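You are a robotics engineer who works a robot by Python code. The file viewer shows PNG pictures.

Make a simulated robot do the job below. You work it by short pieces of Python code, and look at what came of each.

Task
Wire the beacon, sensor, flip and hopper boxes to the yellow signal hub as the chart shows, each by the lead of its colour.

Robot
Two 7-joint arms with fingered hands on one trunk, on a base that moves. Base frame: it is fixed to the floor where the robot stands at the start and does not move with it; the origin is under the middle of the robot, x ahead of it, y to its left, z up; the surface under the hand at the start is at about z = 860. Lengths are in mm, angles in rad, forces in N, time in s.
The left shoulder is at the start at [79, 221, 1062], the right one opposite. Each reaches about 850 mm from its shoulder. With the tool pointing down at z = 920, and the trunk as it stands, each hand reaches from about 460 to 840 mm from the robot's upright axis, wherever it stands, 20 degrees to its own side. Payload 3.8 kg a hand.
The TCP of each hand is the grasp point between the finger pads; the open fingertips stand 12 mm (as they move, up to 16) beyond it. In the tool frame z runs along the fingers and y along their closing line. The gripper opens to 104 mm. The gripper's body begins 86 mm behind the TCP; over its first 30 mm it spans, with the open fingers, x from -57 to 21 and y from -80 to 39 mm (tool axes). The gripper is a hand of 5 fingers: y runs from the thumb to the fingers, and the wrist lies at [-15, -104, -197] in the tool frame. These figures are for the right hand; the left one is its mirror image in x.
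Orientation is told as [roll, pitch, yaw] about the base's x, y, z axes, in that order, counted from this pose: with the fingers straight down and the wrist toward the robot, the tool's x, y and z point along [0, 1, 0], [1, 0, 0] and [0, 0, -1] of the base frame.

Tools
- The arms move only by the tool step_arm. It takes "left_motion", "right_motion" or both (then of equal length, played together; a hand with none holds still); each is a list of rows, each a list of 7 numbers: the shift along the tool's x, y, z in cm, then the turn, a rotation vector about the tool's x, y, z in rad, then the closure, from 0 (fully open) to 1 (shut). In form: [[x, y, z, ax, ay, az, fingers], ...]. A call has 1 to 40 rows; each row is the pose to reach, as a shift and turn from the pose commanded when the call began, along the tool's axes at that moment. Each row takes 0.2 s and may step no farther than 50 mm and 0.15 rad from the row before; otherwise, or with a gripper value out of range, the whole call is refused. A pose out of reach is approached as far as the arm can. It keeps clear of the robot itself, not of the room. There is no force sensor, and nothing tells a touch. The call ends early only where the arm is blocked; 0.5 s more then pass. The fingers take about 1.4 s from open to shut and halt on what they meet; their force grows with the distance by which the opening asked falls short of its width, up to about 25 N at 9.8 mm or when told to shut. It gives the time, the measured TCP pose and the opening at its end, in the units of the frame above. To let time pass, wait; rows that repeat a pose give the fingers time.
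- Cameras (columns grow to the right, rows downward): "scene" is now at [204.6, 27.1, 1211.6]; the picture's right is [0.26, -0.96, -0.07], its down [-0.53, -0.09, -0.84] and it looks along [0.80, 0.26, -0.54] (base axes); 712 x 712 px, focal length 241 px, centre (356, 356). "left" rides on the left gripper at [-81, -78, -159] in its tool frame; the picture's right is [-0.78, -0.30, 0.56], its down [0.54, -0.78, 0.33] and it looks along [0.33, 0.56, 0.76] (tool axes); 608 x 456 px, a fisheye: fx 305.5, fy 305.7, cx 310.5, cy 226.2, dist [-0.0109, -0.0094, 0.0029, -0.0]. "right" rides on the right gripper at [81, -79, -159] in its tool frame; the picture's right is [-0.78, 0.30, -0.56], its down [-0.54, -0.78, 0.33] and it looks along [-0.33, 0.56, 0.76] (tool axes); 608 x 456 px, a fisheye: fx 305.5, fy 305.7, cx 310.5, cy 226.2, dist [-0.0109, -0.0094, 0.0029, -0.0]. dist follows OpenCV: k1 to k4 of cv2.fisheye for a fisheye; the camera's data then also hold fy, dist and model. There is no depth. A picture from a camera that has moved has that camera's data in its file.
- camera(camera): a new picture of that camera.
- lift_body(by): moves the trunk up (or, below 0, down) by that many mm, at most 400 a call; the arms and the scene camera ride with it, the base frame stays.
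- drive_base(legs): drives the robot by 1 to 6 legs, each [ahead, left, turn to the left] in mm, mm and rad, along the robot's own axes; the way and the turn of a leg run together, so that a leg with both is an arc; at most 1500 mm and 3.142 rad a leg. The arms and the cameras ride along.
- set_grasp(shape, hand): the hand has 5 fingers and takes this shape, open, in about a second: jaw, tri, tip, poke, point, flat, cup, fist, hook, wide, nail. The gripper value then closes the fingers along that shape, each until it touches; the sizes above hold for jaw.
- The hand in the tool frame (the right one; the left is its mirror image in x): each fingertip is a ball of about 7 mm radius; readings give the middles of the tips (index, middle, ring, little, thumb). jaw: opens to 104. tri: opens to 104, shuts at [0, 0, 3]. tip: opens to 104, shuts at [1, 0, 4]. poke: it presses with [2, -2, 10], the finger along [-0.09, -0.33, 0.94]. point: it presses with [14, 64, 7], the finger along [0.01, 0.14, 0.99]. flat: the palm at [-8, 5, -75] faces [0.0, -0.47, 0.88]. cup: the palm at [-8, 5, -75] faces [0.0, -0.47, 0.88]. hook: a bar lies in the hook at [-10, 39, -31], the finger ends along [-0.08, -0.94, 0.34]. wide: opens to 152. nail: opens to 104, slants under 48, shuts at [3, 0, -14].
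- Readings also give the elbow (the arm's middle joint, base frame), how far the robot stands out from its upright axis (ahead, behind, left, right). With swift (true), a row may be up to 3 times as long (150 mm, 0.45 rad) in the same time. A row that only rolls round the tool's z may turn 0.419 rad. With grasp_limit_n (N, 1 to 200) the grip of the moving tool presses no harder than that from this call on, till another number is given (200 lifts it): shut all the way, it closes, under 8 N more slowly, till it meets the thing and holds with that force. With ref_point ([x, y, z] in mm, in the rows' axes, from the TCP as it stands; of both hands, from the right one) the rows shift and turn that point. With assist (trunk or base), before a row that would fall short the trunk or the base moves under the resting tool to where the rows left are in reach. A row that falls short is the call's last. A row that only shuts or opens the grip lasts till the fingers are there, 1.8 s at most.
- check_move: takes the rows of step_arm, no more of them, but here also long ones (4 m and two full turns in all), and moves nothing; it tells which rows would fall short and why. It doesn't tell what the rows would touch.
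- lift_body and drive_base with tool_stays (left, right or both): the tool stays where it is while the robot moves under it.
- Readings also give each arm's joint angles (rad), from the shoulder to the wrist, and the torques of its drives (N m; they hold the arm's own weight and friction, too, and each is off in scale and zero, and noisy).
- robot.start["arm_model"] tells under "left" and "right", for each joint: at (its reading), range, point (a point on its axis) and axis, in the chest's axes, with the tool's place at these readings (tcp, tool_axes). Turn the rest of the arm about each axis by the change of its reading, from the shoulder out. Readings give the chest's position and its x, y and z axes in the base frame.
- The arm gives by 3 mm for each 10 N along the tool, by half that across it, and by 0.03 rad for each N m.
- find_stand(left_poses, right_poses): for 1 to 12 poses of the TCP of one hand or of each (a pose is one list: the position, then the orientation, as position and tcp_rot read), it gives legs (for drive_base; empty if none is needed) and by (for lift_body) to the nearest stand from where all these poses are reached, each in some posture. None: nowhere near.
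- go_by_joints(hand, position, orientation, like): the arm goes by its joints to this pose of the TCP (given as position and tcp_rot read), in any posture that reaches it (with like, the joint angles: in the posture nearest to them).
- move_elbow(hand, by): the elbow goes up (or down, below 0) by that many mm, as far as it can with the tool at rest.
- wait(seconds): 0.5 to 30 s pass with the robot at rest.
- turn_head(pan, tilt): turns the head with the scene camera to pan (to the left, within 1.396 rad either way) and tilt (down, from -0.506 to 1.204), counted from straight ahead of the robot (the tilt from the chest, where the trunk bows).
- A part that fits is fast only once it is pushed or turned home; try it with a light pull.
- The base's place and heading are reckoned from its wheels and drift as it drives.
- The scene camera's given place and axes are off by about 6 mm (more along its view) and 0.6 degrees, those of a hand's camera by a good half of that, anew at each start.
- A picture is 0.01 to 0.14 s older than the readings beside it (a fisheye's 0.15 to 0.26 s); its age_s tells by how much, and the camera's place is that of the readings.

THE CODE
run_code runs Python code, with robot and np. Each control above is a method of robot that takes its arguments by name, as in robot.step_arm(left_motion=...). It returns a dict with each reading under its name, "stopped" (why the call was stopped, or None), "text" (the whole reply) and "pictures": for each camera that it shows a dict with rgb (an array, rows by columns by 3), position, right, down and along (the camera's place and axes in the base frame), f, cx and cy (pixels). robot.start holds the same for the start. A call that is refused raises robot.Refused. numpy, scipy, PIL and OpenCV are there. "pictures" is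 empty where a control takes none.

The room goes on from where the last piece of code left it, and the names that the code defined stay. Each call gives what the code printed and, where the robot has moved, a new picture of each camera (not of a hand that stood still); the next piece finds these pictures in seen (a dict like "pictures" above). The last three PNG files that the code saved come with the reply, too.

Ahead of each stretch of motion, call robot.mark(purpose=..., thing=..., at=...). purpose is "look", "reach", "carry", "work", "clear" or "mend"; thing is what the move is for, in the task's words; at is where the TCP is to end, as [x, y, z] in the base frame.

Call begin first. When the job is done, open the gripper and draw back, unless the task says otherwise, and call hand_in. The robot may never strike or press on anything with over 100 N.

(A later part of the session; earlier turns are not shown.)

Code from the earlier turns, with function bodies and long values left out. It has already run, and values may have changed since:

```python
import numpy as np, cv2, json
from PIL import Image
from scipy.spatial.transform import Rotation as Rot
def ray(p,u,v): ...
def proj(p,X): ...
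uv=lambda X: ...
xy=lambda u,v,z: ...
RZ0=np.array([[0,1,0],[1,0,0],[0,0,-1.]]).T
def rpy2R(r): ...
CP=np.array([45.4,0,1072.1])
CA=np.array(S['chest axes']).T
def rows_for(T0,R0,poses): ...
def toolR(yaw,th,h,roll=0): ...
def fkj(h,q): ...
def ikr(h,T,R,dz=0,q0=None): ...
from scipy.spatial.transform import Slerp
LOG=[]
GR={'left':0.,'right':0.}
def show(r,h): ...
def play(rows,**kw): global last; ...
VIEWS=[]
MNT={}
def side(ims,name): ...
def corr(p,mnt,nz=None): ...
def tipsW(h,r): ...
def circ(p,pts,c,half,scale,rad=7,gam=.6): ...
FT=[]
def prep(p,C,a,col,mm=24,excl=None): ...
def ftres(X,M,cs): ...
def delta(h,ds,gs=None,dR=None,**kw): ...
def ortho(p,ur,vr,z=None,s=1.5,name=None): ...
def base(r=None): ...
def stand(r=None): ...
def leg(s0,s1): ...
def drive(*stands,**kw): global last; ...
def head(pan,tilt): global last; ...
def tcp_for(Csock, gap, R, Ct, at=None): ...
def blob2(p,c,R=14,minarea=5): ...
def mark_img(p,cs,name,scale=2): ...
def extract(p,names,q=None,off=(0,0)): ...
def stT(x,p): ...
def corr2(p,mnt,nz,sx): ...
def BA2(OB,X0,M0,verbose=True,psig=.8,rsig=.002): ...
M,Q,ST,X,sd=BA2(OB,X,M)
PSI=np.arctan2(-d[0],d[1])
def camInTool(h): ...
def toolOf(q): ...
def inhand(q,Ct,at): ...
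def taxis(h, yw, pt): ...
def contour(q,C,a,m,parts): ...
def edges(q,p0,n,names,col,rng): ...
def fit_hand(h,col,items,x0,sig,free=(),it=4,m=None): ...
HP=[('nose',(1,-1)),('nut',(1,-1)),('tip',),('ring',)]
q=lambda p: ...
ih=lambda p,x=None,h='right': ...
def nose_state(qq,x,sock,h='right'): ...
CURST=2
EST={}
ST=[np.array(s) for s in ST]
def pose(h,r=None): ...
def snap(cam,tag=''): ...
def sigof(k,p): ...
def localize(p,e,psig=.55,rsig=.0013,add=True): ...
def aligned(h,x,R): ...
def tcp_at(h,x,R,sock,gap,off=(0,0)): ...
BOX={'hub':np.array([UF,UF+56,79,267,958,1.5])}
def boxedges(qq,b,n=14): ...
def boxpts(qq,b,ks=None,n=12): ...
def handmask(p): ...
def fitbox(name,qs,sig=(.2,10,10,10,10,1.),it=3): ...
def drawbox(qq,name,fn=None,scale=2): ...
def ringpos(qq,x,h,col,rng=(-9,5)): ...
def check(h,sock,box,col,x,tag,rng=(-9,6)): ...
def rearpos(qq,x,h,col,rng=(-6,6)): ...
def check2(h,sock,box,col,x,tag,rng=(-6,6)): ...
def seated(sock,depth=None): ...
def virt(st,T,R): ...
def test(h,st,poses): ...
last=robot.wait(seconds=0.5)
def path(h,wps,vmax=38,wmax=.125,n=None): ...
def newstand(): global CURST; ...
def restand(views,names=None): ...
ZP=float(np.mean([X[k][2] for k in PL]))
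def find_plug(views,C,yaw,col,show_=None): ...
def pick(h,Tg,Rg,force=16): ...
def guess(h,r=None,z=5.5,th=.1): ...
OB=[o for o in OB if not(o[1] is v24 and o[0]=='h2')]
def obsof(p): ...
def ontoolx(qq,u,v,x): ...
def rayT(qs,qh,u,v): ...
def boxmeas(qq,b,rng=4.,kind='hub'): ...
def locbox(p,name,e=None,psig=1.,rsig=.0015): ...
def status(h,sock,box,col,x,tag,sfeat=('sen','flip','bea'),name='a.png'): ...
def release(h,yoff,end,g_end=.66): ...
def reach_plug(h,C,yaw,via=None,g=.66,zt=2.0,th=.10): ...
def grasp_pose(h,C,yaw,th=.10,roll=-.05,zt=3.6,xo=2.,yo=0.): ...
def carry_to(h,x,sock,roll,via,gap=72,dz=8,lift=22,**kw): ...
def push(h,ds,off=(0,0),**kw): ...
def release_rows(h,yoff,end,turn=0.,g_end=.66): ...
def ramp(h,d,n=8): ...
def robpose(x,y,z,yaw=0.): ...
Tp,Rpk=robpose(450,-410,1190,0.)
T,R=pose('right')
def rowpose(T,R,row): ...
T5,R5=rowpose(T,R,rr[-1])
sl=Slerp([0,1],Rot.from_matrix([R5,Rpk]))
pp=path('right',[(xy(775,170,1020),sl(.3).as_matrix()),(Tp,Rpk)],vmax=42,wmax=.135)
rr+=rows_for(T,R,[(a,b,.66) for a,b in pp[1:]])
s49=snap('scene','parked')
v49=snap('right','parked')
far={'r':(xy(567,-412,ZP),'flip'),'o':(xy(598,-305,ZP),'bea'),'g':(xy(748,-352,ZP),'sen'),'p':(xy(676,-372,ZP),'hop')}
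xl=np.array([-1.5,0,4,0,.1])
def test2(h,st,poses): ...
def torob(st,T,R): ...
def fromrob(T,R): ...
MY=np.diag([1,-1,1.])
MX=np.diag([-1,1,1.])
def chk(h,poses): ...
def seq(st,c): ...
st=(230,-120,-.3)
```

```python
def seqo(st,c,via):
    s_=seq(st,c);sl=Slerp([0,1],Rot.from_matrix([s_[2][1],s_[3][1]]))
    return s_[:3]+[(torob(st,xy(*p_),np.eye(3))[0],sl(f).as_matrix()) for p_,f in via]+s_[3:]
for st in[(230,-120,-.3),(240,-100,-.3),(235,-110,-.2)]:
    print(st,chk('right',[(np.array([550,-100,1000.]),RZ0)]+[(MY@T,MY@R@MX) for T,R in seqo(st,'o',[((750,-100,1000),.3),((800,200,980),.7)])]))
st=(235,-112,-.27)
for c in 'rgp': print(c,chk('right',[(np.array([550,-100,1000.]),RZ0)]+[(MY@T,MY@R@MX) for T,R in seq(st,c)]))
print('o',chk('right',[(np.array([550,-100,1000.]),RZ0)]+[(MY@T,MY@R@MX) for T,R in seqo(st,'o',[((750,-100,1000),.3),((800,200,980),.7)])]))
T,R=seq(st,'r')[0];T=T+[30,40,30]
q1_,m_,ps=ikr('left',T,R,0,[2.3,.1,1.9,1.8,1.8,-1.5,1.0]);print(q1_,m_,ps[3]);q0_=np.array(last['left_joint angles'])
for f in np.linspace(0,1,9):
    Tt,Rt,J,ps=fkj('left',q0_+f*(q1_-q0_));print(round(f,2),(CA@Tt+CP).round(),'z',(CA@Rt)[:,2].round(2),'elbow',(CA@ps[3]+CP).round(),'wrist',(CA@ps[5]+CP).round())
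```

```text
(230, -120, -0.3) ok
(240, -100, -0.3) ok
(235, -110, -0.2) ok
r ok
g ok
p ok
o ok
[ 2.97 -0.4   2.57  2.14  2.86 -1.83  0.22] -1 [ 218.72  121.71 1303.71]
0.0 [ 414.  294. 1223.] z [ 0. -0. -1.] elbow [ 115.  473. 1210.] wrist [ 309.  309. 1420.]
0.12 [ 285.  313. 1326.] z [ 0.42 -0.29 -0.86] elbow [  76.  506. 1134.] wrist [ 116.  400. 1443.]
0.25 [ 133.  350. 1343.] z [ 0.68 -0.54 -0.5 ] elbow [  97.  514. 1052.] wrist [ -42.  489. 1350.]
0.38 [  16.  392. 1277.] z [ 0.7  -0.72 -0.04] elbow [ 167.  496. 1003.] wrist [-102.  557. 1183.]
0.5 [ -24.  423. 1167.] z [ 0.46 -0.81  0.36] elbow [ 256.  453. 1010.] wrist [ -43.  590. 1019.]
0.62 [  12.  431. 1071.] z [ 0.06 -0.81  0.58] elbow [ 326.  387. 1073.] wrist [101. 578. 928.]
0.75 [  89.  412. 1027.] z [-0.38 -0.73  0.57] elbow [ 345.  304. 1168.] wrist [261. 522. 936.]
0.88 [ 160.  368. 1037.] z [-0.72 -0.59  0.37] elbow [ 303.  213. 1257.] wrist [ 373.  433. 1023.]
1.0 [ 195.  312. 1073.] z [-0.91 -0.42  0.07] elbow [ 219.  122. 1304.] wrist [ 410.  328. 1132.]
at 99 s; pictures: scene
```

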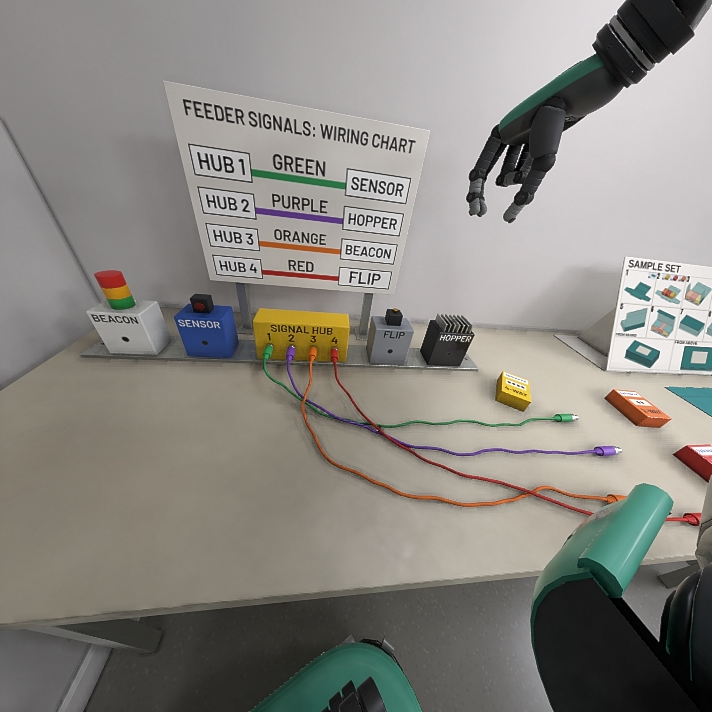

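```python
def sim(q0_,q1_):
    for f in np.linspace(0,1,7):
        Tt,Rt,J,ps=fkj('left',q0_+f*(q1_-q0_));print(' ',round(f,2),(CA@Tt+CP).round(),'z',(CA@Rt)[:,2].round(2),'elbow',(CA@ps[3]+CP).round(),'wrist',(CA@ps[5]+CP).round())
T,R=seq(st,'r')[0];T=T+[40,50,30];print(T)
qf,m_,ps=ikr('left',T,R,0,[2.3,.1,-2.,1.8,1.25,-1.5,2.1]);print(qf,m_);sim(q0_,qf)
qu,m_,ps=ikr('left',T,R,0,[2.3,.1,-2.,1.8,-1.9,1.5,-1.]);print(qu,m_);sim(q0_,qu)
for c in 'rogp':
    qq=qf.copy()
    for T_,R_ in (seq(st,c) if c!='o' else seqo(st,'o',[((750,-100,1000),.3),((800,200,980),.7)]))[1:]:
        qq,m_,ps=ikr('left',T_,R_,0,qq);print(c,T_.round(),qq,round(m_,2),ps[3].round())
```

```text
[ 439.46 -148.65  993.22]
[ 2.42 -0.04 -1.67  1.71  1.49 -1.58  2.02] 0.3637625717381445
  0.0 [ 414.  294. 1223.] z [ 0. -0. -1.] elbow [ 115.  473. 1210.] wrist [ 309.  309. 1420.]
  0.17 [ 428.  383. 1173.] z [ 0.05 -0.44 -0.9 ] elbow [  95.  510. 1115.] wrist [ 313.  449. 1354.]
  0.33 [ 478.  354. 1110.] z [ 0.01 -0.75 -0.67] elbow [ 146.  506. 1030.] wrist [ 375.  479. 1265.]
  0.5 [ 526.  215. 1092.] z [-0.17 -0.84 -0.52] elbow [ 242.  460. 1002.] wrist [ 462.  376. 1232.]
  0.67 [ 510.   30. 1097.] z [-0.34 -0.73 -0.6 ] elbow [ 329.  381. 1046.] wrist [ 482.  182. 1259.]
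  0.83 [ 449. -110. 1062.] z [-0.29 -0.45 -0.84] elbow [ 361.  283. 1137.] wrist [ 407.  -19. 1262.]
  1.0 [ 439. -149.  993.] z [ 0.07 -0.08 -0.99] elbow [ 324.  181. 1226.] wrist [ 320. -146. 1182.]
[ 2.43 -0.04 -1.68  1.71 -1.65  1.57 -1.12] 0.36279021052119276
  0.0 [ 414.  294. 1223.] z [ 0. -0. -1.] elbow [ 115.  473. 1210.] wrist [ 309.  309. 1420.]
  0.17 [ 517.  473. 1265.] z [ 0.61  0.17 -0.77] elbow [  95.  510. 1115.] wrist [ 313.  449. 1354.]
  0.33 [ 592.  522. 1298.] z [ 0.86  0.45 -0.25] elbow [ 147.  506. 1030.] wrist [ 375.  479. 1265.]
  0.5 [ 631.  336. 1373.] z [0.82 0.29 0.49] elbow [ 243.  460. 1002.] wrist [ 462.  375. 1233.]
  0.67 [ 515.   -5. 1380.] z [ 0.21 -0.47  0.86] elbow [ 330.  381. 1047.] wrist [ 481.  181. 1261.]
  0.83 [ 365. -214. 1160.] z [-0.49 -0.87 -0.08] elbow [ 361.  282. 1139.] wrist [ 406.  -20. 1263.]
  1.0 [ 439. -149.  993.] z [ 0.07 -0.08 -0.99] elbow [ 323.  180. 1228.] wrist [ 320. -146. 1182.]
r [ 399. -199.  873.] [ 2.15 -0.27 -1.75  1.67  1.25 -1.62  2.24] 0.13 [ 345.  116. 1147.]
r [ 399. -199.  993.] [ 2.46 -0.22 -1.63  1.6   1.54 -1.61  2.08] 0.18 [ 308.  129. 1229.]
r [514. 241. 918.] [ 2.44  0.74 -2.15  1.83  1.72 -1.78  2.79] 0.21 [ 282.  399. 1186.]
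r [618. 270. 910.] [ 2.25  0.58 -2.08  1.34  1.61 -1.75  2.51] 0.25 [ 325.  359. 1158.]
o [401. -87. 873.] [ 2.25  0.08 -1.83  2.09  1.25 -1.55  2.33] 0.42 [ 353.  215. 1179.]
o [401. -87. 993.] [ 2.48  0.16 -1.65  2.01  1.53 -1.6   2.12] 0.41 [ 316.  238. 1241.]
o [ 493.  149. 1000.] [ 2.48  0.78 -1.84  2.14  1.42 -1.72  2.02] 0.29 [ 267.  407. 1197.]
o [461. 451. 980.] [ 2.15  1.5  -1.57  2.09  1.06 -1.95  1.78] 0.05 [ 130.  510. 1079.]
o [375. 744. 918.] [ 1.7   1.73 -1.33  1.45  0.93 -1.58  1.54] 0.43 [  66.  514. 1072.]
o [479. 772. 910.] [ 1.76  1.29 -1.31  0.85  0.81 -1.49  1.4 ] 0.51 [ 193.  493. 1064.]
g [558. -93. 873.] [ 2.02  0.12 -1.77  1.62  1.06 -1.45  1.87] 0.53 [ 372.  228. 1117.]
g [558. -93. 993.] [ 2.27  0.12 -1.7   1.54  1.32 -1.5   1.72] 0.51 [ 350.  227. 1187.]
g [413. 608. 918.] [ 1.73  1.68 -1.35  1.82  0.96 -1.84  1.88] 0.16 [  82.  514. 1069.]
g [516. 636. 910.] [ 1.91  1.32 -1.56  1.32  0.91 -1.73  1.79] 0.27 [ 184.  497. 1072.]
p [ 494. -131.  873.] [ 2.09  0.   -1.79  1.7   1.14 -1.52  2.04] 0.4 [ 367.  193. 1136.]
p [ 494. -131.  993.] [ 2.35  0.02 -1.7   1.63  1.41 -1.55  1.89] 0.42 [ 337.  198. 1209.]
p [552. 106. 918.] [ 2.41  0.24 -2.19  1.48  1.98 -1.69  2.85] 0.16 [ 332.  268. 1212.]
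p [655. 135. 910.] [ 2.15  0.13 -2.07  0.9   1.74 -1.79  2.51] 0.22 [ 366.  233. 1144.]
at 99 s; pictures: none, as the robot has not moved
```

```python
robot.mark(purpose='reach',thing='red lead, free plug',at=list(far['r'][0]+[0,0,3]))
r=drive((232,-122,-.28));newstand()
head(0.25,0.42)
last=robot.set_grasp(shape='tri',hand='left');LOG.append(last);show(last,'left')
s50=snap('scene','stand5');l50=snap('left','stand5');v50=snap('right','stand5')
es=extract(s50,['bea','sen','flip','hop'],q=q(s50));
```

```text
[[-56.87, -226.15, -0.7]] stopped None t 102.1 stand [ 233.01 -121.47   -0.27] R [ 550.92 -638.89 1189.27] L [ 705.2    46.62 1219.84]
t 104.5 stopped None left [639.4, 311.1, 1218.1] [0.0, -0.001, 0.11] w 102.0 tips [[-7.8, 57.6, 3.3], [8.7, 59.2, 3.9], [-0.5, -59.3, 2.5]] q [0.143, 2.023, 1.014, 1.805, 1.939, -1.689, 0.611] elbow [319.8, 455.4, 1210.9]
stand5 scene {'bea': [-1.3, -0.2], 'sen': [-1.2, -0.1], 'flip': [-0.8, -0.2], 'hop': [-0.9, -0.2]}
at 104 s; pictures: scene, right, left
```

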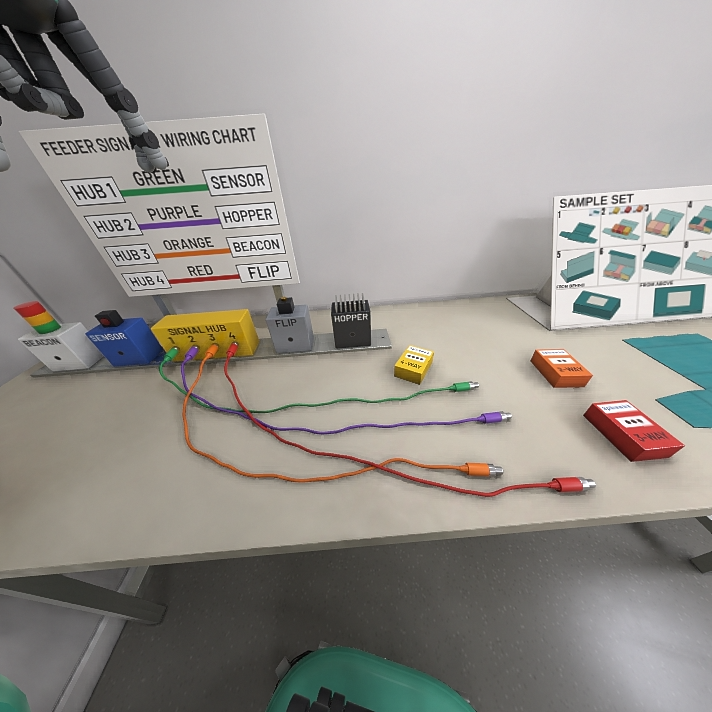

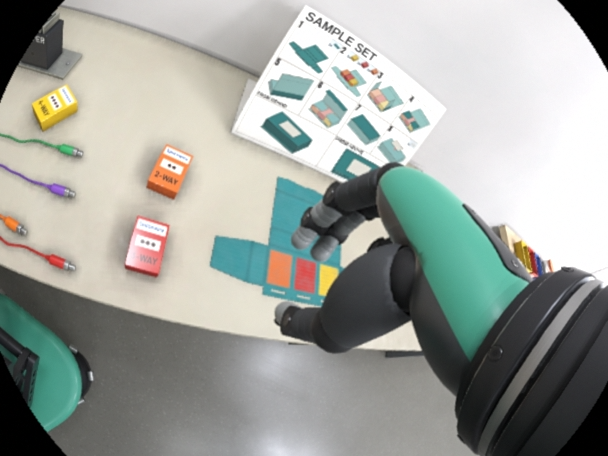

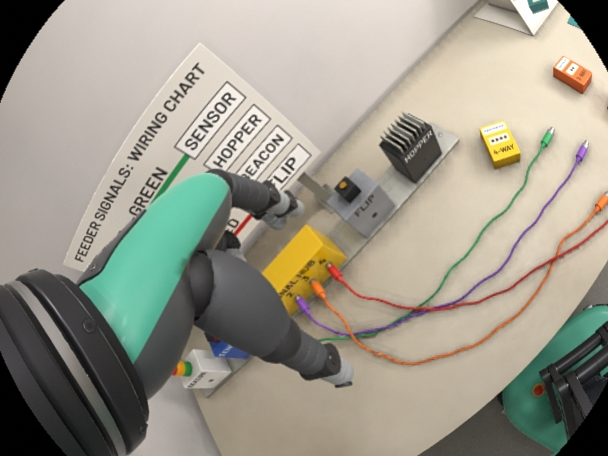

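```python
import inspect
print(M,ST,HP,far,BOX,xl,len(OB),len(FT))
print([(p.get('tag'),p['cam'],np.round(c,1),sg) for p,Xw,c,sg in FT])
Image.fromarray(s50['rgb']).save('a.png');Image.fromarray(l50['rgb']).save('b.png');Image.fromarray(v50['rgb']).save('c.png')
```

```text
{'scene': array([ 2.43, -0.82,  7.61,  0.01,  0.01,  0.01,  0.  ]), 'left': array([ 1.87,  0.1 ,  1.31,  0.01,  0.  , -0.  , -0.  ]), 'right': array([ 3.21,  2.49,  2.16, -0.01,  0.  , -0.  , -0.  ])} [array([0., 0., 0.]), array([-0.29,  0.16, -0.  ]), array([-1.63, -2.36, -0.01]), array([-3.64, -0.28, -0.01]), array([-0.97, -1.15, -0.01]), array([-0.97, -1.15, -0.01])] [('nose', (1, -1)), ('nut', (1, -1)), ('tip',), ('ring',)] {'r': (array([ 679.09, -173.4 ,  869.62]), 'flip'), 'o': (array([668.37, -62.52, 869.62]), 'bea'), 'g': (array([825.12, -50.78, 869.62]), 'sen'), 'p': (array([765.6 , -95.97, 869.62]), 'hop')} {'hub': array([900.84, 960.97,  77.84, 267.6 , 961.43,   3.37])} [-1.5  0.   4.   0.   0.1] 171 17
[('rL low', 'right', array([301.9, 239.2]), 1.3), ('rL low', 'right', array([320.4, 252.6]), 1.3), ('rL low', 'right', array([286.1, 313.9]), 1.3), ('rL high', 'right', array([303.6, 236.1]), 1.3), ('rL high', 'right', array([322.1, 248.7]), 1.3), ('rL high', 'right', array([283. , 320.3]), 1.3), (None, 'right', array([319.7, 203.8]), 1.3), (None, 'right', array([336.2, 216.5]), 1.3), (None, 'right', array([356. , 225.2]), 1.3), (None, 'right', array([267.1, 364. ]), 2), ('rL low', 'scene', array([381.7, 378.8]), 0.7), ('rL low', 'scene', array([389.5, 379.2]), 0.7), ('rL low', 'scene', array([392.2, 395.1]), 0.7), (None, 'scene', array([445.7, 233.2]), 1.0), (None, 'scene', array([470.7, 230. ]), 1.0), (None, 'scene', array([485.7, 213.5]), 1.0), (None, 'scene', array([457.7, 245.2]), 1.0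)]
at 104 s; pictures: a.png, b.png, c.png
```

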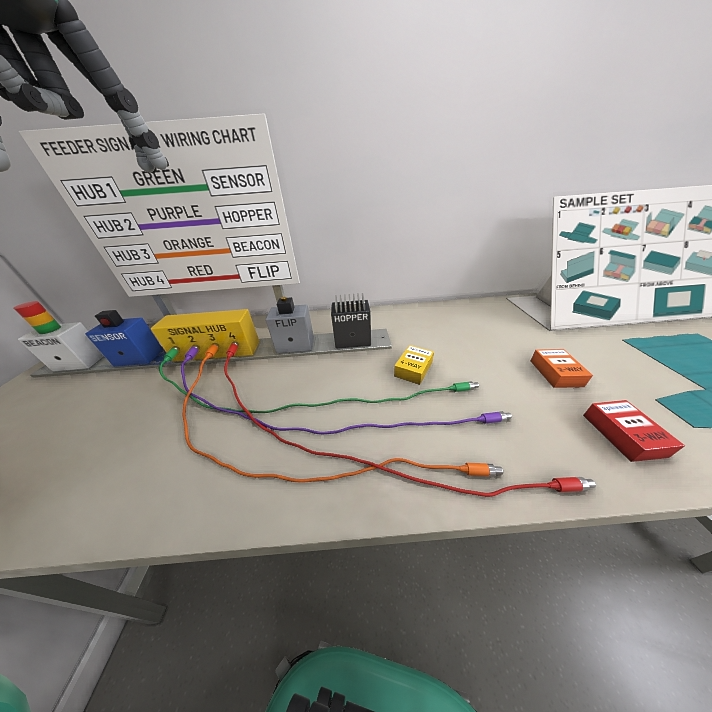

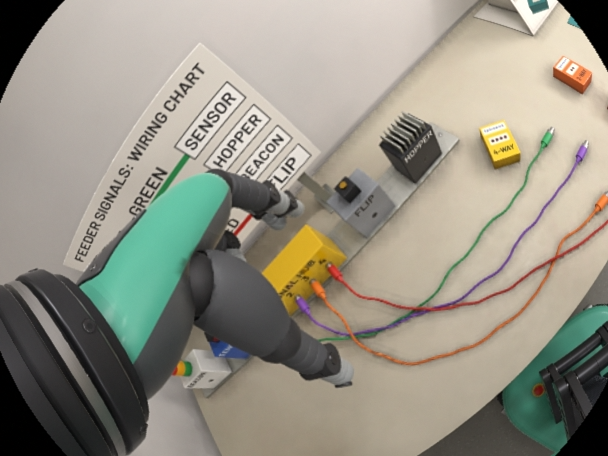

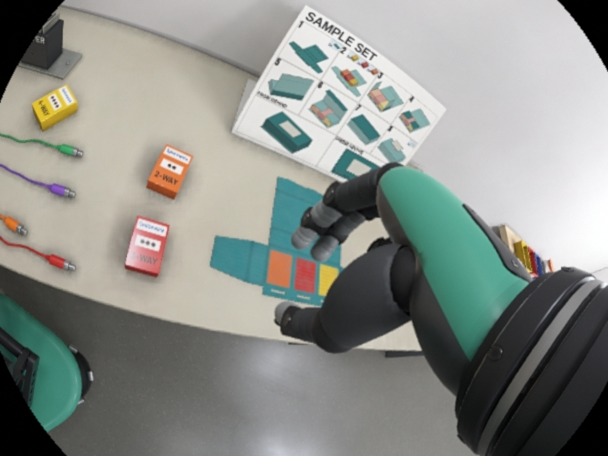

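```python
es=extract(s50,['bea','sen','flip','hop'],q=q(s50));el=extract(l50,['flip','hop'],q=q(l50))
restand([(s50,es),(l50,el)])
print(last['left_fingertips'],last['left_position'],last['left_tcp_rot'])
tw=tipsW('left',last)
pl=corr(l50,M['left']);ps=corr(s50,M['scene'])
print(proj(pl,tw),proj(ps,tw))
a=circ(pl,tw[[0,1,2]],proj(pl,tw[0]),(45,40),8);b=circ(pl,tw[[4]],proj(pl,tw[4]),(35,40),8)
side([a,b],'a.png')
side([circ(ps,tw,(80,130),(100,70),6)],'b.png')
```

```text
stand5 scene {'bea': [-1.3, -0.2], 'sen': [-1.2, -0.1], 'flip': [-0.8, -0.2], 'hop': [-0.9, -0.2]}
stand5 left {'flip': [-2.1, -0.2], 'hop': [-2.5, -0.4]}
drift [-3.86 -1.69 -0.65] cost 1.7
scene [0.23 0.15 0.05] {'bea': [0.1, 0.1], 'sen': [0.2, 0.0], 'flip': [-0.1, -0.2], 'hop': [-0.2, -0.2]}
left [-0.24 -0.15 -0.17] {'flip': [0.0, 0.0], 'hop': [0.2, 0.1]}
[[-7.8, 57.6, 3.3], [8.7, 59.2, 3.9], [24.8, -7.7, -52.7], [37.2, -8.3, -55.3], [-0.5, -59.3, 2.5]] [639.4, 311.1, 1218.1] [0.0, -0.001, 0.11]
[[295.61 211.42]
 [279.01 222.16]
 [221.45 297.  ]
 [204.4  306.16]
 [341.29 370.77]] [[158.91 164.14]
 [147.82 166.2 ]
 [ -3.23  64.61]
 [-19.66  61.67]
 [ -3.97 162.34]]
at 104 s; pictures: a.png, b.png
```

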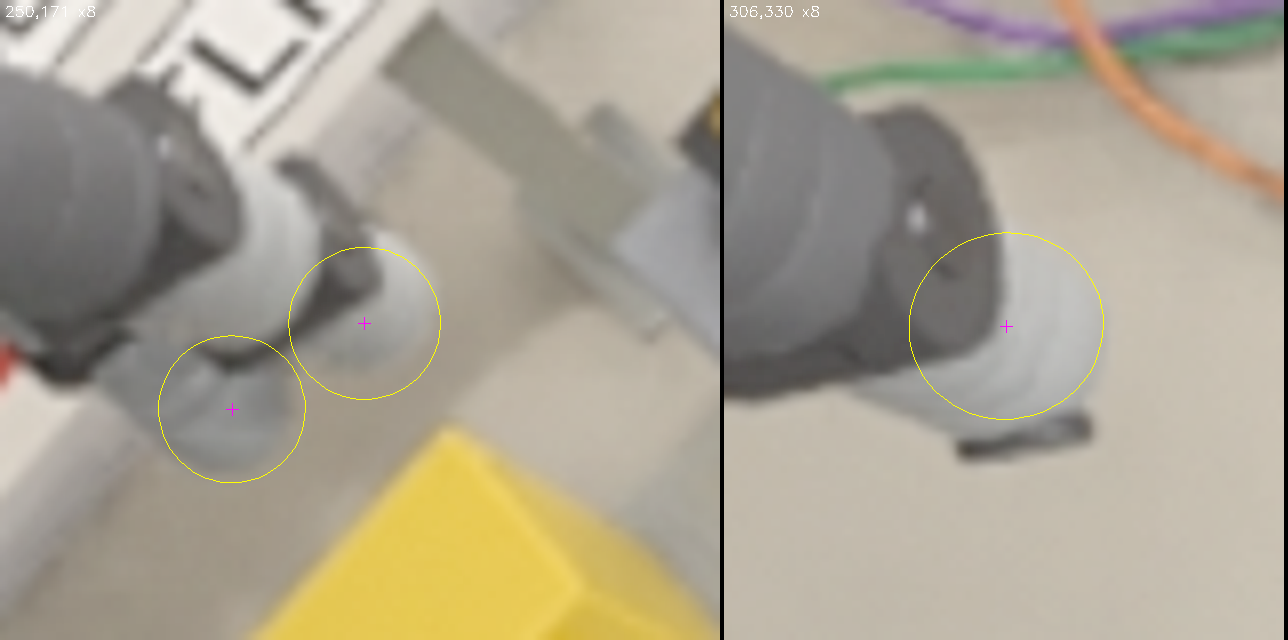

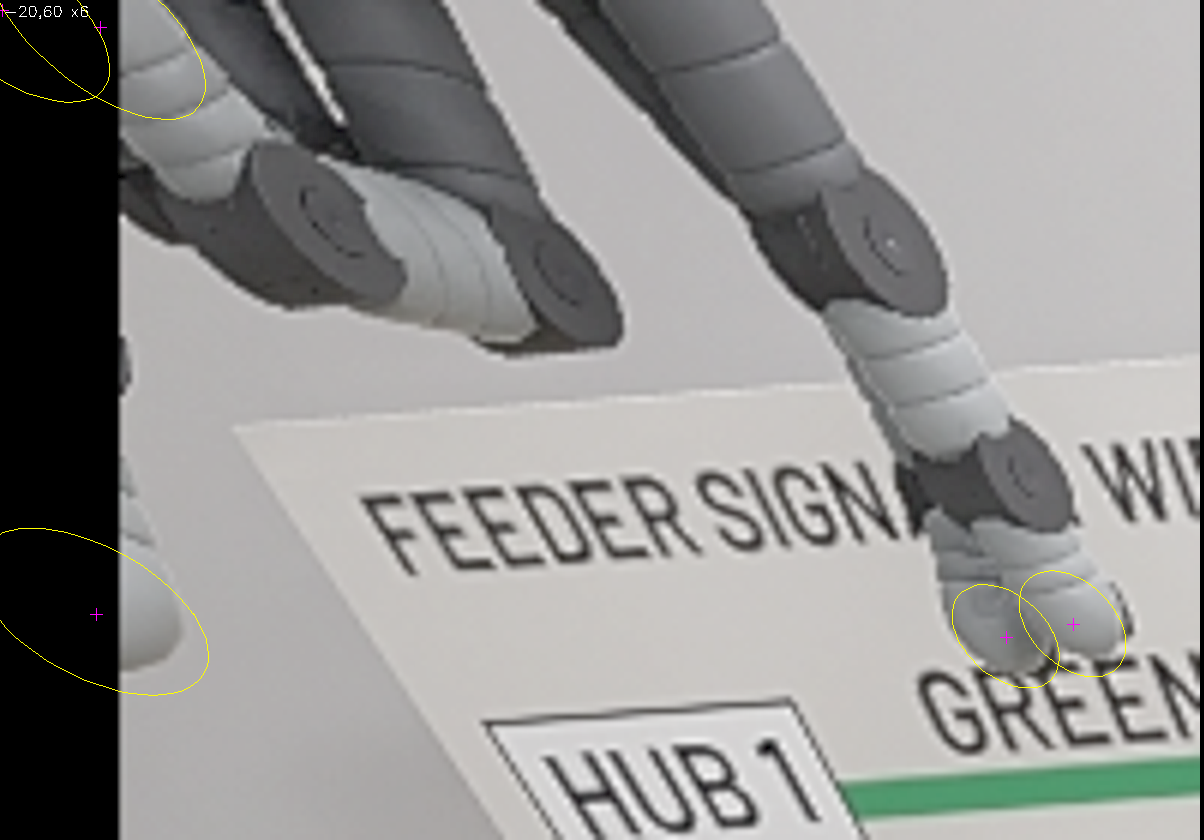

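```python
for i,p in enumerate(VIEWS):
    if p['cam']!='scene':
        r=p['read'];print(i,p['cam'],p.get('tag'),p.get('st'),r[p['cam']+'_width'],r[p['cam']+'_fingertips'][0],r[p['cam']+'_fingertips'][4],id(p) in Q)
print(MNT)
```

```text
0 right rL high 0 40.2 [7.8, 26.3, 3.9] [-0.1, -28.3, 3.2] True
1 right rL low 0 35.4 [7.6, 25.4, 3.4] [0.0, -25.4, 3.3] True
3 right rL down 0 35.4 [7.6, 25.4, 3.4] [0.0, -25.4, 3.3] False
5 right rL shut 0 20.3 [7.5, 15.1, 3.5] [1.1, -9.7, 0.7] False
7 right rL lifted 0 13.0 [9.4, 12.8, 3.9] [1.2, -10.2, 1.4] True
10 right after turn 1 11.0 [7.9, 14.0, 3.7] [1.4, -9.8, 1.7] True
11 left after turn 1 103.4 [-5.6, 58.3, 2.1] [-0.5, -59.3, 2.5] True
12 right at stand 2 10.8 [9.1, 14.4, 4.6] [1.4, -9.8, 1.7] True
13 left at stand 2 103.4 [-5.6, 58.3, 2.1] [-0.5, -59.3, 2.5] True
15 right h4 115 2 11.3 [9.1, 14.4, 4.6] [2.4, -8.9, 2.0] True
17 left h4 115 2 103.4 [-5.6, 58.3, 2.1] [-0.5, -59.3, 2.5] False
18 right h4 58 2 11.9 [8.1, 14.2, 3.8] [2.4, -8.9, 2.0] True
20 right h4 4 2 11.9 [8.1, 14.2, 3.8] [2.4, -8.9, 2.0] True
22 right h4 in4 2 12.6 [8.1, 14.2, 3.8] [1.1, -9.2, 1.4] True
24 right h4 in13 2 12.5 [8.1, 14.2, 3.8] [-1.7, -8.7, 1.1] True
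26 right h4 in17 2 11.1 [9.3, 12.4, 3.7] [-1.9, -8.0, 0.9] True
28 right h4 press 2 10.6 [8.6, 13.4, 4.4] [-1.2, -7.9, 2.1] True
30 right h4 pull 2 11.0 [7.8, 12.8, 3.4] [2.5, -10.0, 2.1] True
32 right h4 pull2 2 11.6 [7.8, 12.8, 3.4] [4.3, -10.7, 1.6] True
34 right h4 left 2 34.2 [10.1, 25.6, 4.1] [-0.3, -25.5, 3.4] True
36 right h4 left b 2 34.2 [10.1, 25.6, 4.1] [-0.3, -25.5, 3.4] True
37 right h4 left c 2 34.2 [10.1, 25.6, 4.1] [-0.3, -25.5, 3.4] True
39 right h4 left d 2 34.2 [10.1, 25.6, 4.1] [-0.3, -25.5, 3.4] True
41 right  2 34.2 [10.1, 25.6, 4.1] [-0.3, -25.5, 3.4] True
42 left  2 103.4 [-5.6, 58.3, 2.1] [-0.5, -59.3, 2.5] True
44 left stand3 3 103.4 [-5.6, 58.3, 2.1] [-0.5, -59.3, 2.5] True
45 right stand3 3 34.2 [10.1, 25.6, 4.1] [-0.3, -25.5, 3.4] True
46 right oL low 3 34.2 [10.1, 25.6, 4.1] [-0.3, -25.5, 3.4] True
48 right  3 34.2 [10.1, 25.6, 4.1] [-0.3, -25.5, 3.4] True
49 right oL shut 3 8.5 [9.2, 9.1, 4.8] [-0.4, -14.9, 3.2] True
50 right  3 8.5 [9.2, 9.1, 4.8] [-0.4, -14.9, 3.2] True
51 right oL up 3 8.5 [8.2, 9.8, 4.0] [-0.4, -14.9, 3.2] True
53 left oL up 3 103.4 [-5.6, 58.3, 2.1] [-0.5, -59.3, 2.5] True
54 right h3 72 3 8.5 [8.2, 9.8, 4.0] [-0.4, -14.9, 3.2] True
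56 right h3 5 3 8.5 [8.2, 9.8, 4.0] [-0.4, -14.9, 3.2] True
58 right h3 in5 3 8.5 [8.2, 9.8, 4.0] [-1.8, -14.7, 2.7] True
60 right h3 home 3 7.0 [8.7, 9.8, 4.1] [-1.9, -14.6, 4.2] True
62 right h3 pull 3 8.4 [8.8, 9.8, 5.1] [0.6, -15.7, 3.2] True
64 right h3 left 3 31.6 [8.6, 23.7, 4.8] [0.2, -26.0, 3.3] True
66 right pL low 3 31.6 [8.6, 23.7, 4.8] [0.2, -26.0, 3.3] True
67 right pL shut 3 3.0 [7.6, 3.7, 3.8] [-1.9, -18.8, 3.2] True
68 right pL reopen 3 27.9 [7.9, 20.7, 4.4] [-1.0, -27.3, 3.1] True
69 right pL shut2 3 14.8 [8.0, 14.3, 2.6] [1.5, -9.0, 1.1] True
70 right h2 72 3 13.3 [8.7, 14.0, 2.8] [1.2, -10.1, 2.7] True
72 right h2 5 3 13.3 [8.7, 14.0, 2.8] [1.5, -8.8, 2.5] True
74 right h2 in 3 13.1 [8.7, 14.0, 2.8] [1.5, -8.8, 2.5] True
76 right h2 home 3 11.0 [8.2, 13.3, 4.7] [-2.6, -8.2, 1.5] True
78 right h2 pull 3 13.0 [9.4, 13.0, 2.6] [3.0, -9.4, 2.3] True
80 left  3 103.4 [-5.6, 58.3, 2.1] [-0.5, -59.3, 2.5] True
81 right h2 left 3 36.9 [8.8, 24.9, 4.4] [0.9, -25.3, 3.0] True
82 right  3 36.9 [8.8, 24.9, 4.4] [0.9, -25.3, 3.0] True
83 left  3 103.4 [-5.6, 58.3, 2.1] [-0.5, -59.3, 2.5] True
85 left stand4 4 103.4 [-5.6, 58.3, 2.1] [-0.5, -59.3, 2.5] True
86 right stand4 4 36.9 [8.8, 24.9, 4.4] [0.9, -25.3, 3.0] True
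87 right gL low 4 36.9 [8.8, 24.9, 4.4] [0.9, -25.3, 3.0] True
88 right gL shut 4 8.4 [8.9, 9.7, 4.4] [-0.5, -14.2, 2.4] True
89 right h1 72 4 7.8 [8.9, 9.7, 4.4] [-0.5, -14.2, 2.4] True
91 left h1 72 4 103.4 [-5.6, 58.3, 2.1] [-0.5, -59.3, 2.5] True
92 right h1 5 4 7.8 [8.9, 9.7, 4.4] [-0.5, -14.2, 2.4] True
94 right h1 in 4 7.8 [8.9, 9.7, 4.4] [-0.5, -14.2, 2.4] True
96 right h1 home 4 6.8 [8.2, 9.9, 4.4] [-1.7, -12.4, 3.9] True
98 right h1 pull 4 8.7 [9.0, 9.6, 4.9] [1.8, -15.7, 3.4] True
101 right parked 4 34.3 [9.3, 25.1, 3.9] [0.5, -25.8, 3.2] True
102 left parked 4 103.4 [-5.6, 58.3, 2.1] [-0.5, -59.3, 2.5] True
103 left  4 103.4 [-5.6, 58.3, 2.1] [-0.5, -59.3, 2.5] True
104 right  4 34.3 [9.3, 25.1, 3.9] [0.5, -25.8, 3.2] True
105 right  4 34.3 [9.3, 25.1, 3.9] [0.5, -25.8, 3.2] True
106 left  4 103.4 [-5.6, 58.3, 2.1] [-0.5, -59.3, 2.5] True
108 left stand5 5 102.0 [-7.8, 57.6, 3.3] [-0.5, -59.3, 2.5] True
109 right stand5 5 34.3 [9.3, 25.1, 3.9] [0.5, -25.8, 3.2] True
{'left': (array([ -81.1 ,  -78.54, -158.18]), array([[-0.78,  0.54,  0.33],
       [-0.3 , -0.78,  0.55],
       [ 0.56,  0.33,  0.76]])), 'right': (array([  81.85,  -78.56, -158.62]), array([[-0.78, -0.53, -0.33],
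       [ 0.3 , -0.78,  0.56],
       [-0.56,  0.33,  0.76]]))}
at 104 s; pictures: none, as the robot has not moved
```

```python
pR=robot.start['pictures']['right'];pLs=robot.start['pictures']['left']
print(pR['cx'],pR['cy'],pLs['cx'],pLs['cy'],pR['f'],pLs['f'],robot.start['left_fingertips'],robot.start['right_fingertips'])
def mirror(p):
    Mx=np.array([[-1,0,2*p['cx']-1],[0,1,0]],np.float32);return cv2.warpAffine(p['rgb'],Mx,(608,456),flags=cv2.INTER_CUBIC)
mL=mirror(pLs);gam=lambda im,g=.6:(255*(im/255.)**g).astype(np.uint8)
Image.fromarray(np.vstack([cv2.resize(gam(x[140:456,230:608]),None,fx=2.2,fy=2.2,interpolation=cv2.INTER_CUBIC) for x in (pR['rgb'],mL)])).save('a.png')
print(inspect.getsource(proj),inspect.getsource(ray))
```

```text
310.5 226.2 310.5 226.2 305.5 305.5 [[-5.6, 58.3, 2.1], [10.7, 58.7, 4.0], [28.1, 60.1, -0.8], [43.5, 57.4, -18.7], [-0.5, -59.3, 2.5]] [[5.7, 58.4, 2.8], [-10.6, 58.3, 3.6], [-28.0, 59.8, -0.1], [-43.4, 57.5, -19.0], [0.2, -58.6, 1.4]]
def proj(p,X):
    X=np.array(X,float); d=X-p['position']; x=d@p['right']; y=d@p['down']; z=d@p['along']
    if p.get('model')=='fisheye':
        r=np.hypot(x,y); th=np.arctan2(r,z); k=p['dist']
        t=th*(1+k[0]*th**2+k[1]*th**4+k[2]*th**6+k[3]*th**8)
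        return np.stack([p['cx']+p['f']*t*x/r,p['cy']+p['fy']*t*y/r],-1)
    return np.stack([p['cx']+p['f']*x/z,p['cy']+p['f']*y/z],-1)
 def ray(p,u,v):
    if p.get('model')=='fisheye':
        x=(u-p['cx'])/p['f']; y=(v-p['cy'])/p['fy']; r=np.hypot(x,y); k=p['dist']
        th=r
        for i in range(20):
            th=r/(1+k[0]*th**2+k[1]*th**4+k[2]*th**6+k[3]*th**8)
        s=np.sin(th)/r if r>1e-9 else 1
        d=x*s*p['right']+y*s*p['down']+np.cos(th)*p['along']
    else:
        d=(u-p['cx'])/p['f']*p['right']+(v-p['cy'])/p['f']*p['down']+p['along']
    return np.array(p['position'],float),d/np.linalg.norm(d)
at 104 s; pictures: a.png
```

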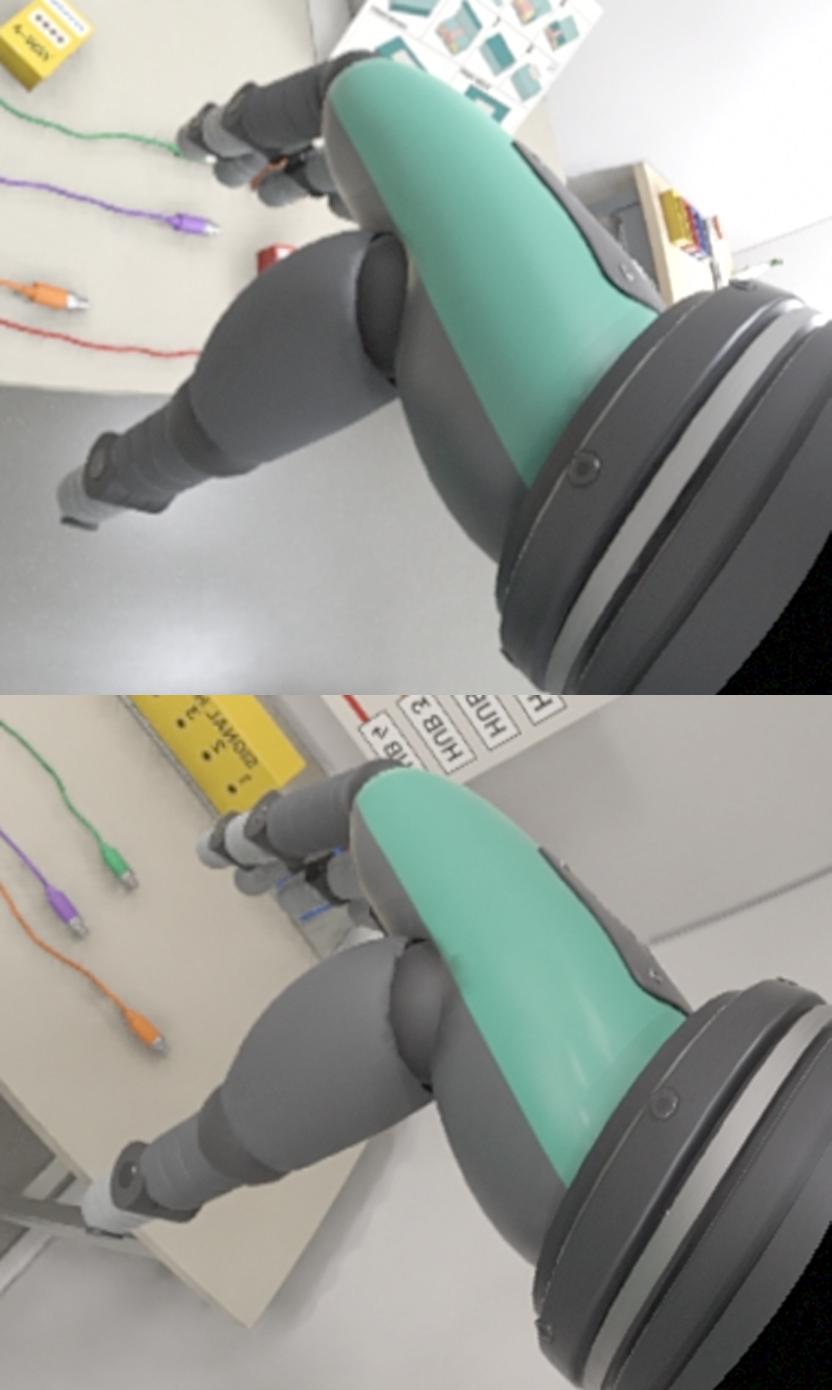

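```python
def zoom(im,x0,y0,w,h,s,g=.6):
    z=cv2.resize(gam(im[y0:y0+h,x0:x0+w],g),None,fx=s,fy=s,interpolation=cv2.INTER_CUBIC).copy()
    for x in range(x0-x0%10+10,x0+w,10): z[::8,(x-x0)*s]=(255,0,0);cv2.putText(z,str(x),((x-x0)*s+2,12),0,.4,(255,0,0),1)
    for y in range(y0-y0%10+10,y0+h,10): z[(y-y0)*s,::8]=(255,0,0);cv2.putText(z,str(y),(2,(y-y0)*s-2),0,.4,(255,0,0),1)
    return z
side([zoom(pR['rgb'],305,170,70,70,10),zoom(mL,314,176,70,70,10)],'a.png')
side([zoom(pR['rgb'],250,325,70,65,10),zoom(mL,262,331,70,65,10)],'b.png')
```

```text
at 104 s; pictures: a.png, b.png
```

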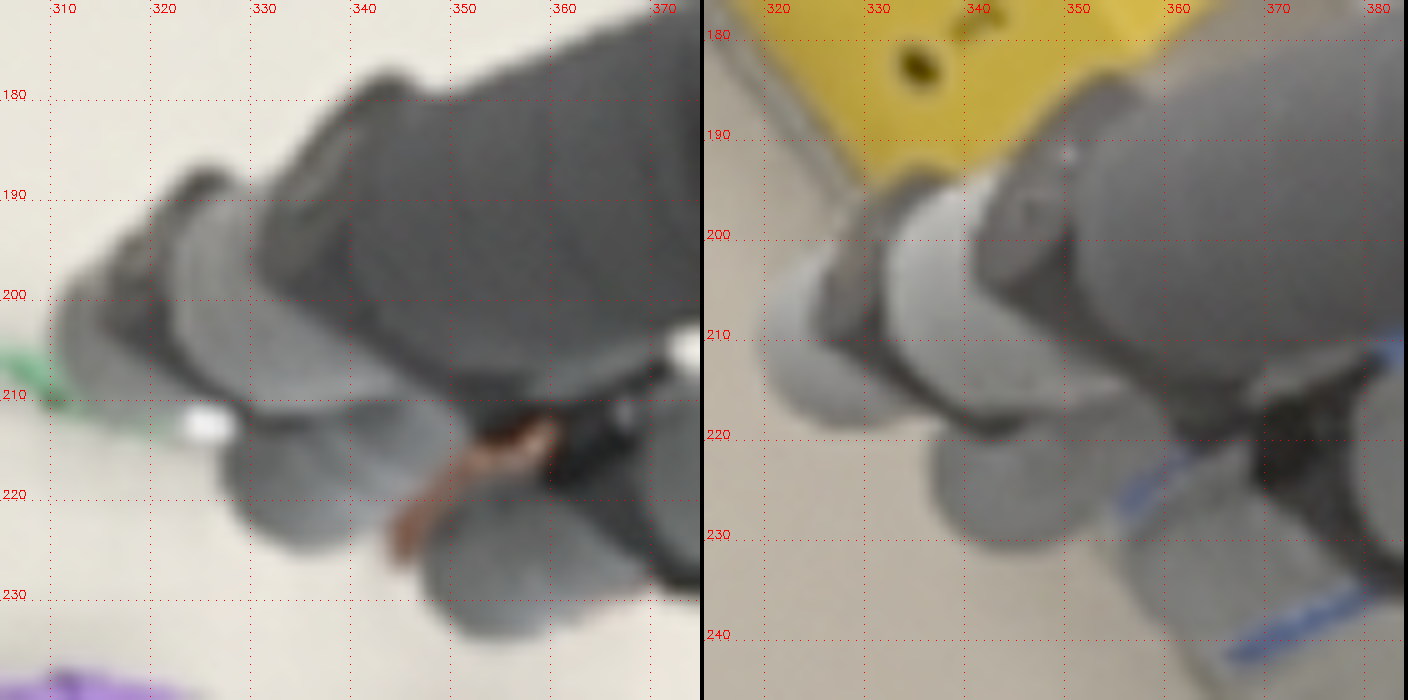

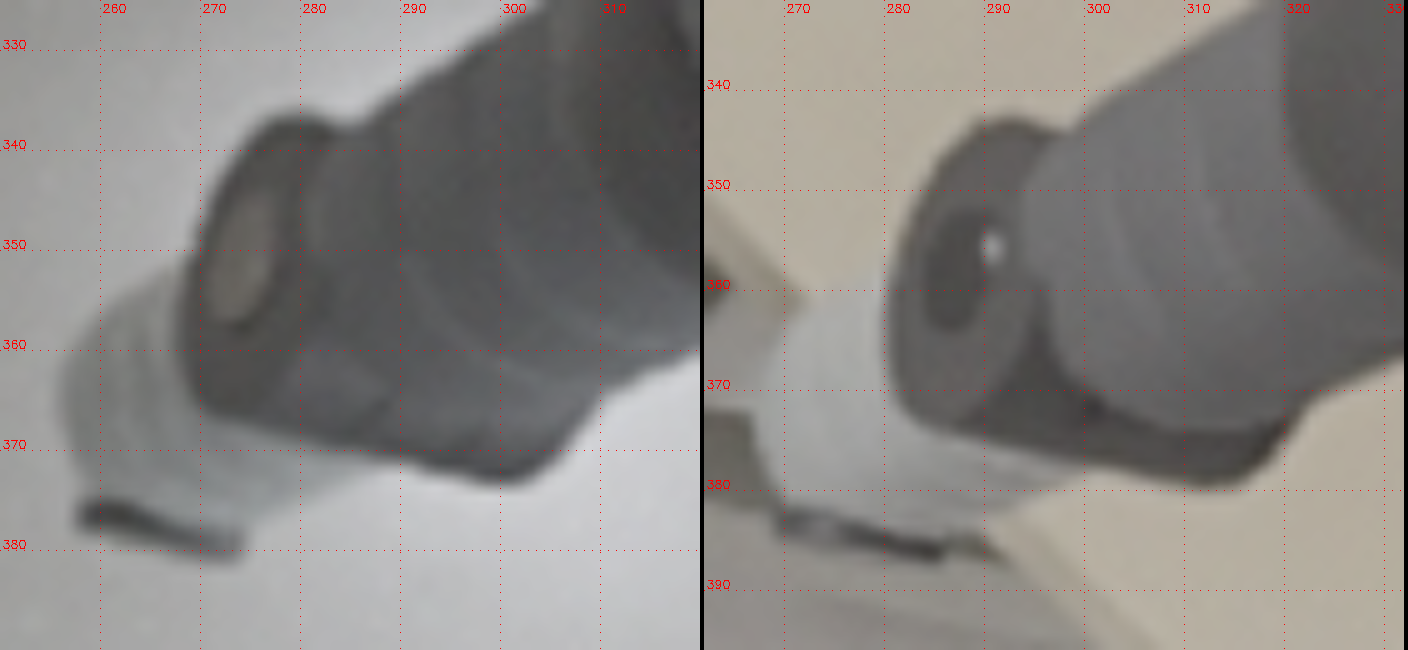

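```python
S_=np.diag([-1.,1,1]);print(MNT['left'][1].round(4),(S_@MNT['right'][1]@S_).round(4))
MNT['left']=(MNT['left'][0],S_@MNT['right'][1]@S_)
def vcam(h,m=None):
    p={k:v for k,v in (l50 if h=='left' else v50).items() if k in('f','fy','cx','cy','dist','model','cam','rgb')}
    p['position']=np.array([81.*(1 if h=='right' else -1),-78.6,-158.6]);p['right'],p['down'],p['along']=MNT[h][1].T;return p if m is None else corr(p,m)
tp=(np.array(robot.start['right_fingertips'])+np.array(robot.start['left_fingertips'])@S_)/2
cR=proj(vcam('right',M['right']),tp);sh={0:(9.0,6.0),1:(9.3,5.9),2:(9.3,5.7),4:(11.3,6.4)}
FT0=list(FT);OB0=list(OB);M0=dict(M);X0=dict(X);ST0=list(ST)
for i,s_ in sh.items():
    c=cR[i]+s_;c[0]=2*310.5-c[0];print(i,cR[i].round(1),'meas',c.round(1),'now',proj(vcam('left',M['left']),tp[i]@S_).round(1));FT.append((vcam('left'),tp[i]@S_,c,.6))
OB.extend((k,s50,es[k],sigof(k,s50)) for k in es);OB.extend((k,l50,el[k],sigof(k,l50)) for k in el)
import time;t0=time.time()
Mn,Qn,STn,Xn,sdn=BA2(OB,X,M);print(time.time()-t0)
for k in Xn: print(k,uv(Xn[k]),uv(X[k]),sdn[k].round(2))
```

```text
[[-0.78  0.54  0.33]
 [-0.3  -0.78  0.55]
 [ 0.56  0.33  0.76]] [[-0.78  0.53  0.33]
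 [-0.3  -0.78  0.56]
 [ 0.56  0.33  0.76]]
0 [318.5 203.4] meas [293.5 209.4] now [294.  211.7]
1 [334.1 216.1] meas [277.6 222. ] now [278.6 224.2]
2 [354.9 225.2] meas [256.8 230.9] now [258.1 233. ]
4 [266.9 363.9] meas [342.8 370.3] now [342.8 372.2]
cost 59.0 n 354
scene [ 1.68 -0.54  7.69] [0.59 0.78 0.58] f% 0.05 sd [0.86 0.96 1.15] [0.11 0.1  0.07]
left [1.94 2.55 2.01] [ 0.74  0.34 -0.2 ] f% -0.03 sd [0.47 0.62 0.9 ] [0.14 0.11 0.08]
right [2.89 2.37 2.3 ] [-0.46  0.14 -0.1 ] f% -0.17 sd [0.37 0.43 0.8 ] [0.09 0.07 0.08]
stands [[0.0, 0.0, 0.0], [-0.11, 0.42, -0.16], [-1.35, -2.59, -0.35], [-1.77, -1.61, -0.51], [2.23, -5.53, -0.14], [-3.28, -2.18, -0.6]]
None scene [ 0.02  0.49 -0.4 ] [ 0.01 -0.    0.02] rms 0.07
None left [ 0.12 -0.01 -0.12] [-0.01 -0.    0.  ] rms 0.05
None right [ 0.14 -0.31  0.28] [ 0.   -0.05 -0.01] rms 0.05
rL high right [ 0.36  0.08 -0.49] [-0.07  0.05  0.08] rms 0.09
rL low right [-0.51  0.1   0.23] [0.07 0.02 0.  ] rms 0.1
rL lifted right [-0.07 -0.47 -0.21] [-0.05  0.04 -0.06] rms 0.06
rL lifted scene [-0.06  0.15 -0.14] [-0.02 -0.01  0.04] rms 0.05
after turn right [-0.2   0.13 -0.41] [-0.1   0.04  0.05] rms 0.07
after turn left [0.2  0.   0.14] [ 0.01 -0.09 -0.05] rms 0.08
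after turn scene [ 0.   -0.13 -0.06] [-0.02 -0.01 -0.01] rms 0.05
at stand right [-0.69  0.29  0.68] [ 0.09  0.02 -0.01] rms 0.14
at stand left [-0.01 -0.1  -0.07] [-0.04  0.01 -0.01] rms 0.06
at stand scene [ 0.11 -0.06  0.29] [ 0.06  0.02 -0.  ] rms 0.12
h4 115 right [ 0.35 -0.05 -0.81] [-0.08  0.03 -0.  ] rms 0.19
h4 115 scene [ 0.02 -0.28  0.16] [ 0.05 -0.01  0.  ] rms 0.17
h4 58 right [-0.2  -0.28  0.64] [0.03 0.   0.04] rms 0.09
h4 58 scene [0.15 0.28 0.03] [ 0.01 -0.01 -0.03] rms 0.06
h4 4 scene [ 0.23  0.2  -0.05] [ 0.01 -0.02 -0.03] rms 0.06
oL up right [-0.39  0.09  0.1 ] [0.04 0.03 0.02] rms 0.11
oL up scene [-0.03  0.07  0.17] [-0.01 -0.03  0.04] rms 0.06
oL up left [0.2  0.33 0.3 ] [ 0.08 -0.1   0.05] rms 0.08
h3 72 right [ 0.66 -0.2  -1.05] [-0.04 -0.04 -0.01] rms 0.07
h3 72 scene [0.02 0.09 0.17] [-0.02 -0.04  0.04] rms 0.03
pL low right [-0.31 -0.6   0.71] [ 0.03 -0.04 -0.44] rms 0.11
pL shut right [-0.02 -0.29  0.12] [-0.06 -0.03  0.  ] rms 0.07
pL reopen right [-0.    0.11 -0.64] [0.   0.08 0.03] rms 0.04
pL shut2 right [-0.09  0.38 -0.52] [-0.04  0.04  0.09] rms 0.04
gL low right [0.33 0.03 0.65] [ 0.03 -0.06 -0.02] rms 0.05
gL shut right [-0.32 -0.04  0.11] [-0.01  0.    0.02] rms 0.07
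stand5 scene [0.16 0.11 0.06] [-0.05 -0.05  0.02] rms 0.04
stand5 left [-0.17 -0.12 -0.03] [-0.01  0.04 -0.03] rms 0.1
28.067190885543823
h1 [900.72 238.94 905.83] [900.82 239.48 906.16] [1.05 1.   0.68]
h2 [900.82 194.84 905.83] [900.85 195.29 906.15] [1.01 0.95 0.68]
h3 [900.9  150.74 905.82] [900.88 151.1  906.14] [0.97 0.92 0.68]
h4 [900.97 106.64 905.81] [900.9  106.91 906.13] [0.95 0.89 0.69]
flip [901.01 -17.47 905.82] [900.85 -17.25 906.14] [0.92 0.83 0.68]
hop [ 901.21 -157.53  905.81] [ 900.86 -157.21  906.13] [1.04 0.83 0.69]
gL [748.31 222.9  869.23] [748.27 223.2  869.63] [0.89 0.85 0.7 ]
pL [672.62 224.76 869.19] [672.53 225.02 869.59] [0.84 0.81 0.72]
oL [658.57 352.39 869.26] [658.49 352.81 869.66] [0.98 0.96 0.72]
gR [ 752.33 -437.63  869.22] [ 751.79 -436.73  869.62] [1.43 1.05 0.73]
pR [ 681.09 -435.68  869.21] [ 680.73 -434.98  869.6 ] [1.22 0.95 0.73]
oR [ 598.83 -305.02  869.23] [ 598.64 -304.69  869.62] [0.94 0.75 0.73]
rL [ 570.53 -147.59  869.25] [ 570.41 -147.47  869.65] [0.65 0.52 0.73]
sen [900.66 362.93 905.79] [900.84 363.37 906.08] [1.2  1.15 0.69]
bea [900.51 503.42 905.84] [900.86 504.45 906.16] [1.39 1.35 0.69]
pL2 [671.96 226.12 869.2 ] [671.9  226.51 869.58] [0.9  0.91 0.72]
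at 104 s; pictures: none, as the robot has not moved
```

```python
M=Mn;ST=[s.copy() for s in STn];X=Xn;Q.update(Qn);ZP=869.22;EST.clear()
Q[id(v50)]=corr2(v50,M['right'],np.zeros(6),ST[5])
vs=[p for p in VIEWS if id(p) in Qn];print(len(vs),[(p.get('tag'),p['cam']) for p in vs])
BOX['hub']=BOX['hub']+[0,0,-.3,-.5,-.3,0]
for k in('flip','hop','sen','bea'):
    v=uv(X[k]);BOX[k]=np.array([v[0],v[0]+60,v[1]-37.5,v[1]+37.5,961.1,3.4])
def drawall(qq,names,scale=2):
    im=cv2.resize(gam(qq['rgb'],.8),None,fx=scale,fy=scale,interpolation=cv2.INTER_CUBIC)
    for nm in names:
        p0,nn,_=boxpts(qq,BOX[nm])
        for a_ in p0: cv2.circle(im,(int(a_[0]*scale),int(a_[1]*scale)),1,(255,0,255),-1)
    return im
Image.fromarray(drawall(q(s50),BOX,4)[270*4:390*4,0:400*4]).save('a.png')
Image.fromarray(drawall(q(l50),BOX,4)[90*4:300*4,280*4:480*4]).save('b.png')
```

```text
28 [('rL high', 'right'), ('rL low', 'right'), ('rL lifted', 'right'), ('rL lifted', 'scene'), ('after turn', 'scene'), ('after turn', 'right'), ('after turn', 'left'), ('at stand', 'right'), ('at stand', 'left'), ('at stand', 'scene'), ('h4 115', 'right'), ('h4 115', 'scene'), ('h4 58', 'right'), ('h4 58', 'scene'), ('h4 4', 'scene'), ('oL up', 'right'), ('oL up', 'scene'), ('oL up', 'left'), ('h3 72', 'right'), ('h3 72', 'scene'), ('pL low', 'right'), ('pL shut', 'right'), ('pL reopen', 'right'), ('pL shut2', 'right'), ('gL low', 'right'), ('gL shut', 'right'), ('stand5', 'scene'), ('stand5', 'left')]
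at 104 s; pictures: a.png, b.png
```

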